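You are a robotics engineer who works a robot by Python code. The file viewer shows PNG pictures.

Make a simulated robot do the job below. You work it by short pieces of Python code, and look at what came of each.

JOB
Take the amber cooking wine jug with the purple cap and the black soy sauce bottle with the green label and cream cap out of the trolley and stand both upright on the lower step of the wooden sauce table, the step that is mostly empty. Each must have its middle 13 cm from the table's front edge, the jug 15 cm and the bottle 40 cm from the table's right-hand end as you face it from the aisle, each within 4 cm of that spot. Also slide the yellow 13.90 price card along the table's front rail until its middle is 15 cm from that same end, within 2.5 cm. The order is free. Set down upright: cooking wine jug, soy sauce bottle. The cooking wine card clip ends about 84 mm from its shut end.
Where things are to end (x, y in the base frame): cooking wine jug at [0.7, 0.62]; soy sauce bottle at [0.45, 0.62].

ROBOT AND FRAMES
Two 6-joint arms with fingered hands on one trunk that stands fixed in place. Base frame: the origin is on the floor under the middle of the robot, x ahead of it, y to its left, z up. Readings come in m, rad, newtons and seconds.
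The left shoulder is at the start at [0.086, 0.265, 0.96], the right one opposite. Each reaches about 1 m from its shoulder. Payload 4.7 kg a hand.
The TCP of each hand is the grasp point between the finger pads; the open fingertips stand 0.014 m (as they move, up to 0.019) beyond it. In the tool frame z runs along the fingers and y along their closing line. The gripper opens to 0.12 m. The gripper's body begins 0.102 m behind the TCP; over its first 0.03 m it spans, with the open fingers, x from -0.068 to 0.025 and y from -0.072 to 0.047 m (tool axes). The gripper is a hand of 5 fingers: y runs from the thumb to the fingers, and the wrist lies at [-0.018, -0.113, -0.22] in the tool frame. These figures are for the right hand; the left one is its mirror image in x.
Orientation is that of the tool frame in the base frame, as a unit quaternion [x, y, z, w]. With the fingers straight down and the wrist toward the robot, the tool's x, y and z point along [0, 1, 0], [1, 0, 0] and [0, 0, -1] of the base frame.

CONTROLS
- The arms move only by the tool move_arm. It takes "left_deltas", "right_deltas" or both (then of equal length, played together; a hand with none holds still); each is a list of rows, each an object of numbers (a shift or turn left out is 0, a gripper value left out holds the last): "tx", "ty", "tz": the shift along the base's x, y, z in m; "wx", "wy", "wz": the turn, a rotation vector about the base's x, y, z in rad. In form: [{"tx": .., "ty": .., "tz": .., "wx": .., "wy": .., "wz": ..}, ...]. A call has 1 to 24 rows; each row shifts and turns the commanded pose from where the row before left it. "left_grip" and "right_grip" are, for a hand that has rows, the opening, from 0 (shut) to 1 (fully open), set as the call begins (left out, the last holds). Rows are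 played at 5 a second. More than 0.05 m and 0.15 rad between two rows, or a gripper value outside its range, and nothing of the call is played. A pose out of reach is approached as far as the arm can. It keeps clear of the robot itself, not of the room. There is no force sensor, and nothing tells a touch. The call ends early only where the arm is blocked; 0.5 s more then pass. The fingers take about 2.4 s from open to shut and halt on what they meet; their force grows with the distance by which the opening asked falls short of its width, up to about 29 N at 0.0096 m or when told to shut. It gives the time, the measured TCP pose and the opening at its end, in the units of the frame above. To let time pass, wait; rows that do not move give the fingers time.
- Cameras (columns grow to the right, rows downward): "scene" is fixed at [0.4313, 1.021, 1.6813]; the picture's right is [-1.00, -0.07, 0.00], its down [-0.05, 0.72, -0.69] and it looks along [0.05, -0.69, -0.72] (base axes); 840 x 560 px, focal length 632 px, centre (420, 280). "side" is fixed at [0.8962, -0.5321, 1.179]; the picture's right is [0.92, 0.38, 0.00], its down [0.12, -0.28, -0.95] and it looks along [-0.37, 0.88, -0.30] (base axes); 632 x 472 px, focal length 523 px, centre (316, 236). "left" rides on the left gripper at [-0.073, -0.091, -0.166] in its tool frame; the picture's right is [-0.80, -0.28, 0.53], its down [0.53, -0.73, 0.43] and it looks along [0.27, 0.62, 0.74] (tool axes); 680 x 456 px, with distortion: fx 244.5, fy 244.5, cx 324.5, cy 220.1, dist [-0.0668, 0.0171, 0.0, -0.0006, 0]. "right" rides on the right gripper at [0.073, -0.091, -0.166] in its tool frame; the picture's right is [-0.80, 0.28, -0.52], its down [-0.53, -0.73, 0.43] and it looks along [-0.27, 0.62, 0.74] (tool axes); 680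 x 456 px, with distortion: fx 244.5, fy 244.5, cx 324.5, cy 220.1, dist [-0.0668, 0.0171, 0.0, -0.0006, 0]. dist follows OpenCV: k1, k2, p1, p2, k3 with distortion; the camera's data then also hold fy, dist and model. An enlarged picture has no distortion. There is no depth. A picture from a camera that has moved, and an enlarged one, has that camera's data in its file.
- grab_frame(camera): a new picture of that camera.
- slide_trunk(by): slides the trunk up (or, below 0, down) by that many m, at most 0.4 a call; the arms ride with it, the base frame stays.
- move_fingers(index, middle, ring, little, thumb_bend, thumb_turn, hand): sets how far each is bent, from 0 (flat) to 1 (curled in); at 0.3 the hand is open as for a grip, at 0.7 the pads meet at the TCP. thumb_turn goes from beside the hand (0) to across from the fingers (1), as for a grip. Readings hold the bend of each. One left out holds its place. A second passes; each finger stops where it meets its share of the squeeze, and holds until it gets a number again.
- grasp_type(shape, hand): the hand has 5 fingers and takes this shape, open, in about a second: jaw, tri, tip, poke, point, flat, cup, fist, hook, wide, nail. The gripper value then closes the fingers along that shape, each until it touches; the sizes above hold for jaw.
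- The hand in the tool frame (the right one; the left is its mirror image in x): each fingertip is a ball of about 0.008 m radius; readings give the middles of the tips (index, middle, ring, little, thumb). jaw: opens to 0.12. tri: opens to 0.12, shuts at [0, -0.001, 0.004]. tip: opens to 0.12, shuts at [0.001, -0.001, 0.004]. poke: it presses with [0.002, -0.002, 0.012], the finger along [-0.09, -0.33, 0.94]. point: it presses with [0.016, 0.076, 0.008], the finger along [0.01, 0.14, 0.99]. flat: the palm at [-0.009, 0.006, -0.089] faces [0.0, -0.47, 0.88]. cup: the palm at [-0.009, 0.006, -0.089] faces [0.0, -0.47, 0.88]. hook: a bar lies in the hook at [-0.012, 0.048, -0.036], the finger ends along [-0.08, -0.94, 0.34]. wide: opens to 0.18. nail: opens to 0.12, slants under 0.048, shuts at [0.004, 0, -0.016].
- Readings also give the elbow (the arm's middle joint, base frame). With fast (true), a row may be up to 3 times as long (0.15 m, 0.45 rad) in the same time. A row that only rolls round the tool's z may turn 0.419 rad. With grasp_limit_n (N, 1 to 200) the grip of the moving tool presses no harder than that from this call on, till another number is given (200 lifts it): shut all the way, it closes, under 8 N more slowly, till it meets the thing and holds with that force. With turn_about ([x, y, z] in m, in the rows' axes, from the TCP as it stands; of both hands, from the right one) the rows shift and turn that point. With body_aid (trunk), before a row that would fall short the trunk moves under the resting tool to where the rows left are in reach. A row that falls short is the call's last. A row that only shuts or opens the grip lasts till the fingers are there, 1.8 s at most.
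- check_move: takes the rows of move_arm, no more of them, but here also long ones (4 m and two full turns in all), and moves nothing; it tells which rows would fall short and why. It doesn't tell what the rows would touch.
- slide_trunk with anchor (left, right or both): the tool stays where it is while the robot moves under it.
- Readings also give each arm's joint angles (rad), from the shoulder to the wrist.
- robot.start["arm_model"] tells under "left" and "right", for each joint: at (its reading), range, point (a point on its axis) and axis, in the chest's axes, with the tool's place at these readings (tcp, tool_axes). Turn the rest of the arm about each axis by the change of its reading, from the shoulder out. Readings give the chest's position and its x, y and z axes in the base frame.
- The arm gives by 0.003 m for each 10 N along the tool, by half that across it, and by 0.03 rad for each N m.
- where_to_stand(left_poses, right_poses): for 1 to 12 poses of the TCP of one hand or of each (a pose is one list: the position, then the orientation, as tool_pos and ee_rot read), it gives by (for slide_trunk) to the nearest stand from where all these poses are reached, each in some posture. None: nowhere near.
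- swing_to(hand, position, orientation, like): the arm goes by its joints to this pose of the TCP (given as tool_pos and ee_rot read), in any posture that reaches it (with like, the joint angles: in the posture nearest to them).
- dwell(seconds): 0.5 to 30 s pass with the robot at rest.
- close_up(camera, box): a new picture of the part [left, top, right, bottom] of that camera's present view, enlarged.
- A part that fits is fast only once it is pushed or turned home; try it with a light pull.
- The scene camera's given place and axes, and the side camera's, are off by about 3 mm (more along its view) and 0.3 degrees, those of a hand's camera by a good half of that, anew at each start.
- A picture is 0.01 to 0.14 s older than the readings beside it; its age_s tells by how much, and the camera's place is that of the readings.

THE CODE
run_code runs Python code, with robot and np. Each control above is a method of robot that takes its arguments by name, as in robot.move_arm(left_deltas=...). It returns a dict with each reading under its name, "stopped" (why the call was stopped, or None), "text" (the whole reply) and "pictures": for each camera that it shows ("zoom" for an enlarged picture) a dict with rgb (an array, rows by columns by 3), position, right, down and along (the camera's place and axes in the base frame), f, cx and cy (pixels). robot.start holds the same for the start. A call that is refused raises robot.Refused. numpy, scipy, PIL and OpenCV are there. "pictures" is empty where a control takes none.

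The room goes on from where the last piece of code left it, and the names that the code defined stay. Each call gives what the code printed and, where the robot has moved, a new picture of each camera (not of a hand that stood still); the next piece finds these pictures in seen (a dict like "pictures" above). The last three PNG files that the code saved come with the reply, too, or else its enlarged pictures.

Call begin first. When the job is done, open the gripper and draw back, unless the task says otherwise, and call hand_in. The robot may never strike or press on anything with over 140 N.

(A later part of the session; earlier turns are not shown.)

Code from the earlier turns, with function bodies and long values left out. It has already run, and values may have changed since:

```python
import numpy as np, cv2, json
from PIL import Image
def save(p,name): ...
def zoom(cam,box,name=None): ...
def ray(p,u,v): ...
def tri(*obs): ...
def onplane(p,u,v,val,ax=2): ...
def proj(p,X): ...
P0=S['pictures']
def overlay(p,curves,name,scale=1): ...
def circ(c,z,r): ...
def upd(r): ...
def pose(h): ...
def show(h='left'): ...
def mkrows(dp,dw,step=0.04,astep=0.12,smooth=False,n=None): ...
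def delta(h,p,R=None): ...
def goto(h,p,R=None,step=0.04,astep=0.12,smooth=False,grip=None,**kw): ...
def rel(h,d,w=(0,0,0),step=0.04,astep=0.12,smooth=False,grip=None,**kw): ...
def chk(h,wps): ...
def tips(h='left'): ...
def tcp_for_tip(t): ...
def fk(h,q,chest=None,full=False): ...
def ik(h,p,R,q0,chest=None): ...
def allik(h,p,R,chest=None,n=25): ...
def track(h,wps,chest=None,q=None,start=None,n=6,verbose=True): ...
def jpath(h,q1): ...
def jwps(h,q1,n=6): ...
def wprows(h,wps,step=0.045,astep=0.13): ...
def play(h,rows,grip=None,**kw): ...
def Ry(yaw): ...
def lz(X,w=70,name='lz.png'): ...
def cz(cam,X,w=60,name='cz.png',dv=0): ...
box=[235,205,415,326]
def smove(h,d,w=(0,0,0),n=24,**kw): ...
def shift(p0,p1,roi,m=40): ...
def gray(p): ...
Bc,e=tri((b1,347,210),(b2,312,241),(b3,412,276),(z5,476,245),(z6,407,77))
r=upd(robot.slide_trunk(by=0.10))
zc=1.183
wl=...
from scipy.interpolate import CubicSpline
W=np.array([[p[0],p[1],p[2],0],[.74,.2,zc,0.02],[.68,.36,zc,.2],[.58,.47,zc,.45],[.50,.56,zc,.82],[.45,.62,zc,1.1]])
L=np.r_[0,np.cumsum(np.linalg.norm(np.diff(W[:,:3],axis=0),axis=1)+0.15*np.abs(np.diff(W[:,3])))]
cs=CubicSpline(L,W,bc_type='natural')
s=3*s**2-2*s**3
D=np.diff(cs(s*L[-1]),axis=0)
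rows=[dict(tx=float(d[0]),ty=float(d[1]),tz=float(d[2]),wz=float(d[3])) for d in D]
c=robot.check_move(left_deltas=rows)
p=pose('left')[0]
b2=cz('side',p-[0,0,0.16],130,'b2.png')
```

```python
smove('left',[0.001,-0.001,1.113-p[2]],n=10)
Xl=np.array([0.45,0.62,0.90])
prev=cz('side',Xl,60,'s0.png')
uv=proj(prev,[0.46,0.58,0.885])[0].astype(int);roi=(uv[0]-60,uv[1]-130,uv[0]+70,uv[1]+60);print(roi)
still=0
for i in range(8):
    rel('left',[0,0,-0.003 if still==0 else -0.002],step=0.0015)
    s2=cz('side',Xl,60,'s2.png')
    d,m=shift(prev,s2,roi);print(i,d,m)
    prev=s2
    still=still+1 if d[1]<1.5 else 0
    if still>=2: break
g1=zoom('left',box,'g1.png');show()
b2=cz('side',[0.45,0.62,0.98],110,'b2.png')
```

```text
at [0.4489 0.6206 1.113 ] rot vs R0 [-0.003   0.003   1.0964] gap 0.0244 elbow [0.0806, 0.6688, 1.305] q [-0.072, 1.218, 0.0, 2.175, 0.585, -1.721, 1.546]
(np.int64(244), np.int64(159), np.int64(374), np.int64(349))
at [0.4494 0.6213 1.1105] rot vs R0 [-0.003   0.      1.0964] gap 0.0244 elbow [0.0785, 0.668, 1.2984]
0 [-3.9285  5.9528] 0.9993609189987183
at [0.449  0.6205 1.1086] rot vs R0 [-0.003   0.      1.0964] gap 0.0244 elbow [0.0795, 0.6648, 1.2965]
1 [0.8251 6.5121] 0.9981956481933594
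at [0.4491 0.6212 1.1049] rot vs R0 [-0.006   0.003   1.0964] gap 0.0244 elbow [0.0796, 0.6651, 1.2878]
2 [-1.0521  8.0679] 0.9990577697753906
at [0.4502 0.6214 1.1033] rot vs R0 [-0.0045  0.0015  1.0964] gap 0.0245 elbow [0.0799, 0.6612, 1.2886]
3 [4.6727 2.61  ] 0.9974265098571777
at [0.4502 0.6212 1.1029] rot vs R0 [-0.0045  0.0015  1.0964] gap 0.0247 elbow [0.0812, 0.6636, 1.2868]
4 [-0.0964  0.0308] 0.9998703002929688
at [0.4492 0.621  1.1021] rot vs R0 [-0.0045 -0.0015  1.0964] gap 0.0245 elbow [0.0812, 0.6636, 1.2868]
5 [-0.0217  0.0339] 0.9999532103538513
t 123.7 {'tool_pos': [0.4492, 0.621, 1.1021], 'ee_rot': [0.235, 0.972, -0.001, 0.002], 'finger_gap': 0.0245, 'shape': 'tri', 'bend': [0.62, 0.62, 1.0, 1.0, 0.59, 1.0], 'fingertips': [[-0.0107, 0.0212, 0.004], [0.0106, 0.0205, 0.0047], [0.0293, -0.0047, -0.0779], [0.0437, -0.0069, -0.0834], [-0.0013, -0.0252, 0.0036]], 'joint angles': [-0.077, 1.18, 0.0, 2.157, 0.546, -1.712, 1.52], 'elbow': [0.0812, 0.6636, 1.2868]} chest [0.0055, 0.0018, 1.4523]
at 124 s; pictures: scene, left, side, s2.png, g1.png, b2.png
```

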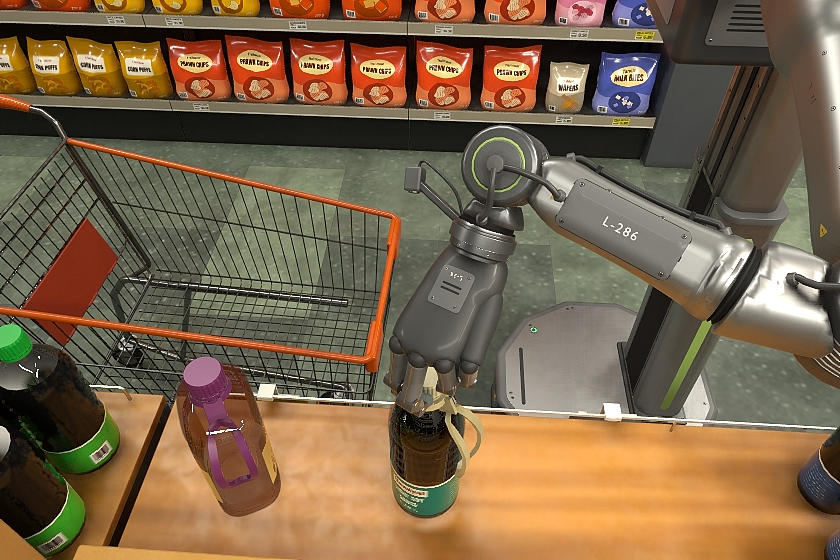

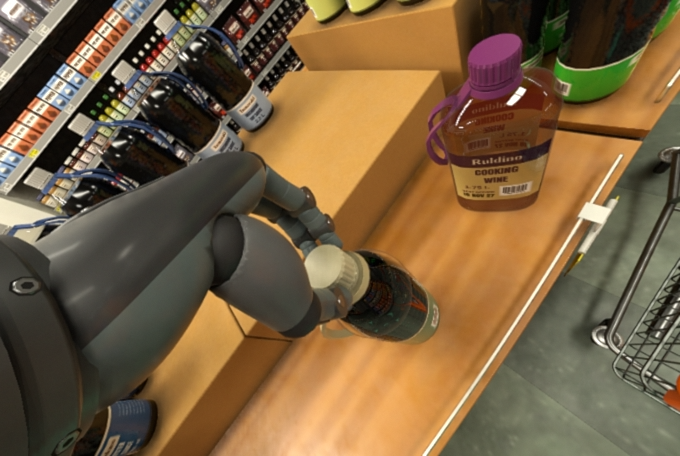

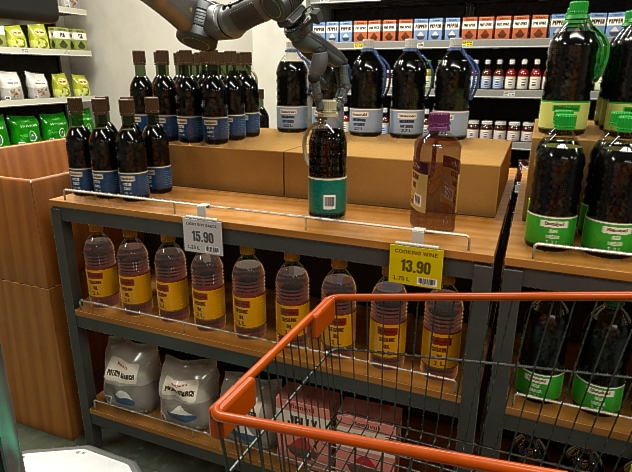

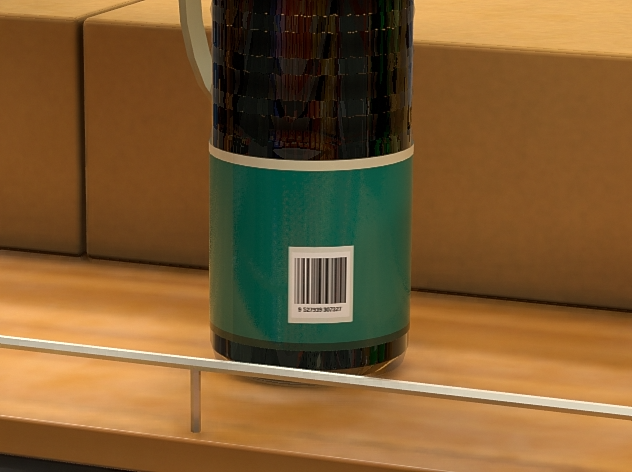

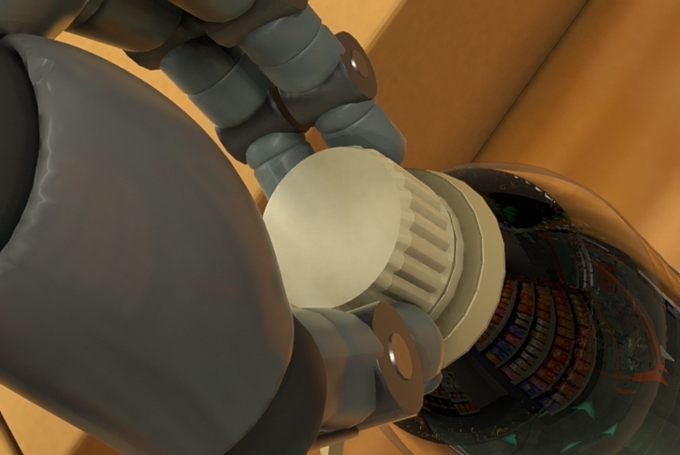

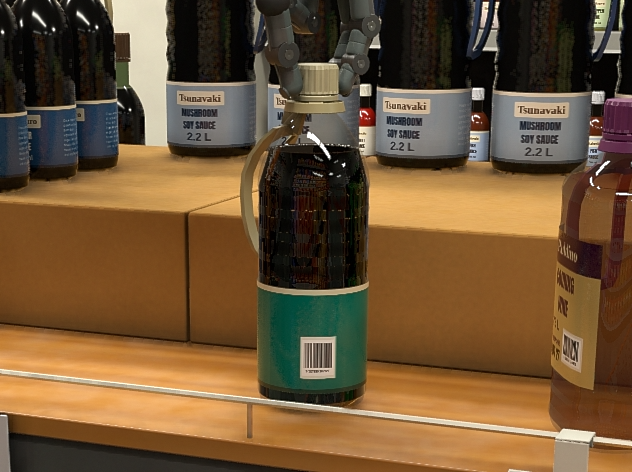

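```python
rel('left',[0,0,0.002],step=0.002)
rel('left',[0,0,0],grip=0.62)
r=upd(robot.dwell(seconds=0.5))
s3=cz('side',Xl,60,'s2.png');print('after release',shift(prev,s3,roi),r['left_finger_gap'])
rel('left',[0,0,0.078],step=0.013)
wl=[([.50,.55,1.18],Ry(.8)),([.58,.45,1.18],Ry(.45)),([.68,.28,1.17],Ry(.1))]
c=chk('left',wl)
assert 'every row is in reach' in c['text']
play('left',wprows('left',wl,step=0.03,astep=0.08))
rel('left',[0,0,0],grip=1.0)
r=upd(robot.dwell(seconds=2));show()
f1=zoom('side',[270,90,520,300],'f1.png');f2=zoom('scene',[140,320,520,560],'f2.png')
```

```text
at [0.4494 0.6205 1.1022] rot vs R0 [-0.0045  0.0015  1.0964] gap 0.0245 elbow [0.0791, 0.662, 1.2904]
at [0.4495 0.6206 1.0986] rot vs R0 [-0.006   0.      1.0964] gap 0.073 elbow [0.078, 0.6601, 1.2832]
after release (array([-0.4404,  0.3187]), 0.9976316094398499) 0.0736
at [0.4497 0.619  1.1765] rot vs R0 [-0.0045  0.0015  1.0964] gap 0.0736 elbow [0.0926, 0.6873, 1.3858]
every row is in reach
left fingertips at the last pose, as now bent (base frame): [[0.727, 0.277, 1.165], [0.725, 0.297, 1.165], [0.668, 0.311, 1.236], [0.665, 0.324, 1.243], [0.633, 0.277, 1.167]]
at [0.6801 0.2833 1.1709] rot vs R0 [ 0.0057 -0.0085  0.1047] gap 0.1189 elbow [0.359, 0.3629, 1.1445]
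t 136.2 {'tool_pos': [0.6801, 0.2833, 1.1709], 'ee_rot': [0.669, 0.743, 0.005, 0.001], 'finger_gap': 0.1189, 'shape': 'tri', 'bend': [0.32, 0.3, 0.95, 0.96, 0.31, 0.97], 'fingertips': [[-0.0102, 0.0629, 0.0056], [0.0096, 0.0684, 0.0054], [0.0301, -0.008, -0.066], [0.0428, -0.01, -0.0734], [0.0001, -0.0687, 0.0034]], 'joint angles': [0.625, 0.307, 0.0, 1.963, 0.188, -1.918, 0.332], 'elbow': [0.3613, 0.3659, 1.1474]} chest [0.0069, -0.0006, 1.4523]
at 136 s; pictures: scene, left, side, s2.png, f1.png, f2.png
```

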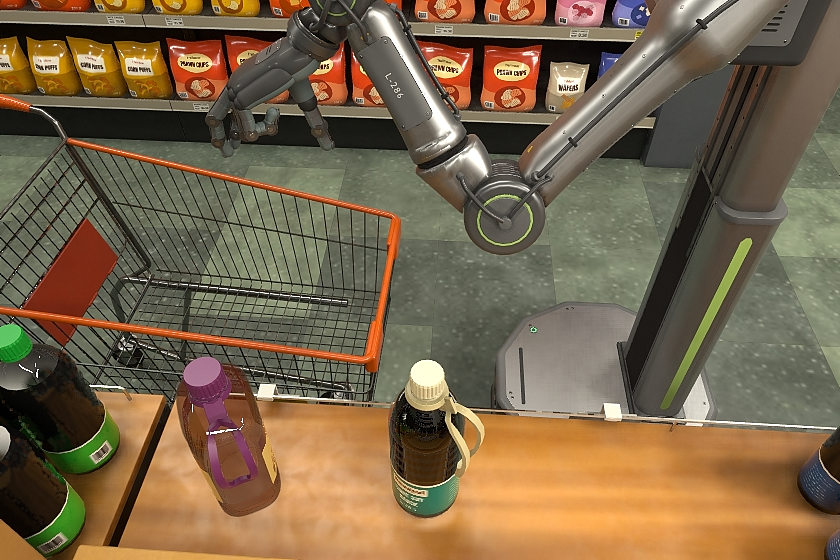

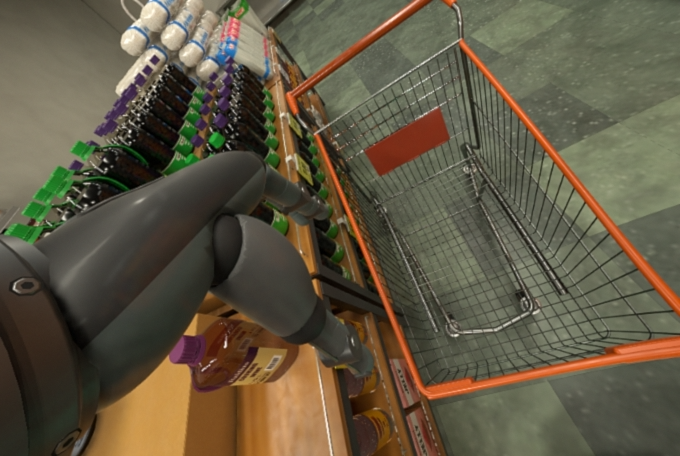

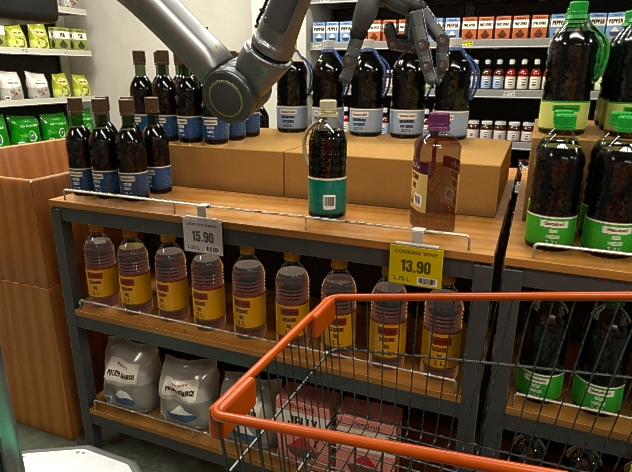

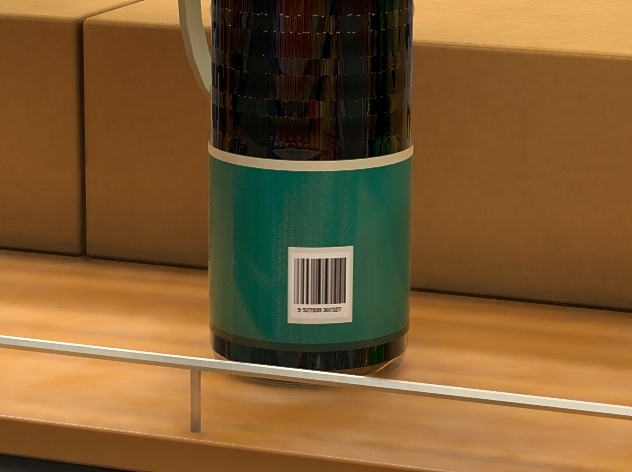

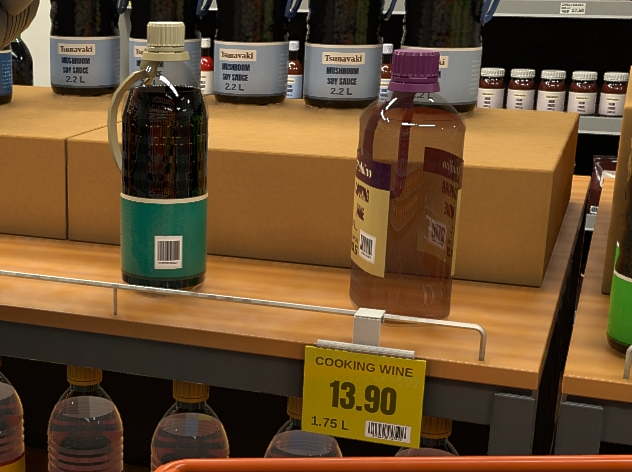

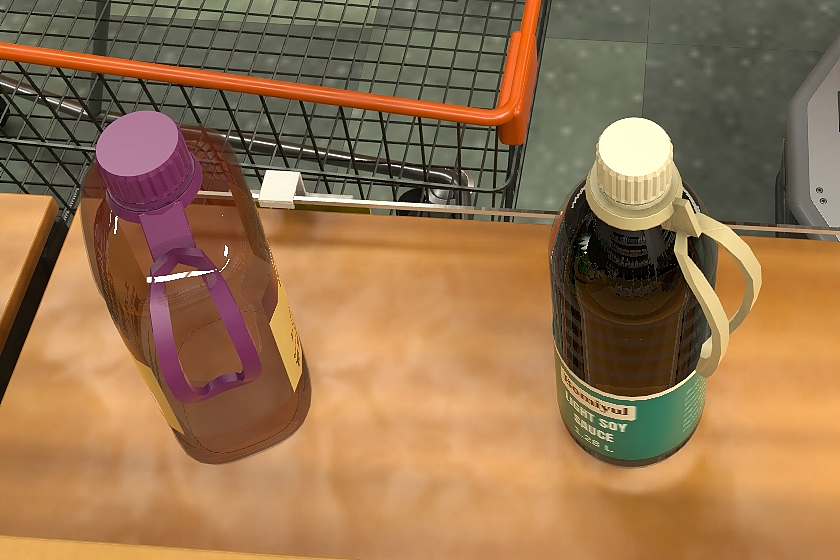

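```python
jj=tri((f1,416,51),(f2,137,143))[0];bb=tri((f1,166,23),(f2,635,147))[0];cc=tri((f1,369,313),(f2,279,185))[0]
for n,x in (('jug',jj),('bottle',bb),('clip',cc)): print(n,x,'from end %.3f from front %.3f'%(0.8494-x[0],x[1]-0.491))
ims=[]
for cam in ('side','scene'):
    A=gray(P0[cam]);Bv=gray(seen[cam]);ims.append(cv2.resize(np.clip(np.abs(A-Bv)*3,0,255).astype(np.uint8),(700,500)))
Image.fromarray(np.hstack(ims)).save('diff.png')
```

```text
jug [0.7028 0.6208 1.0965] from end 0.147 from front 0.130
bottle [0.4493 0.6196 1.1166] from end 0.400 from front 0.129
clip [0.6988 0.4947 0.8721] from end 0.151 from front 0.004
at 136 s; pictures: diff.png
```

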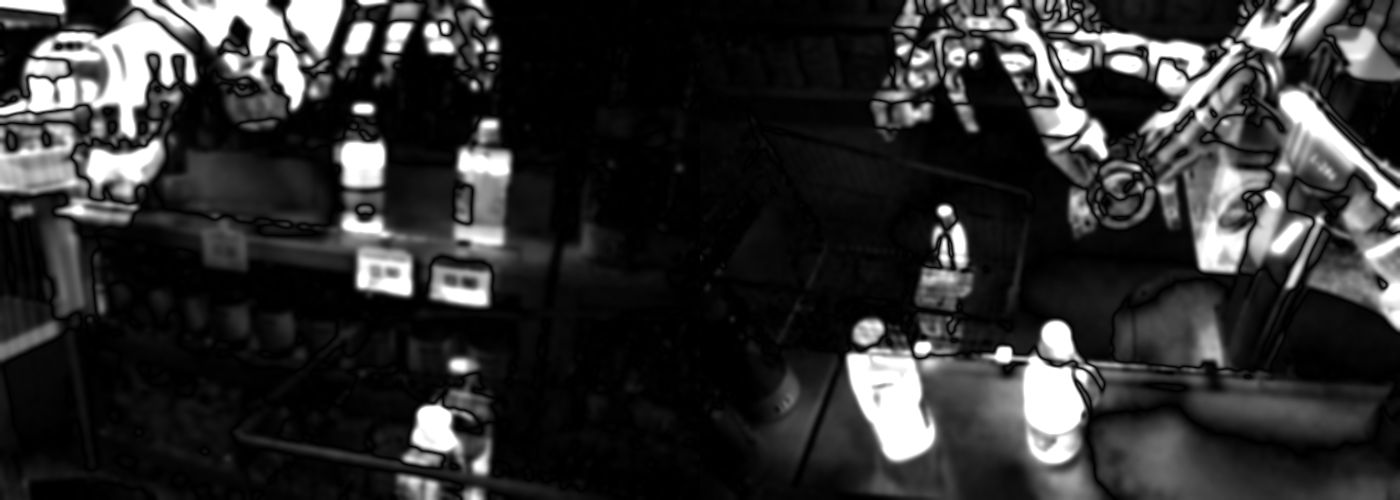

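Request:
hand_in()

```text
Handed in.
```

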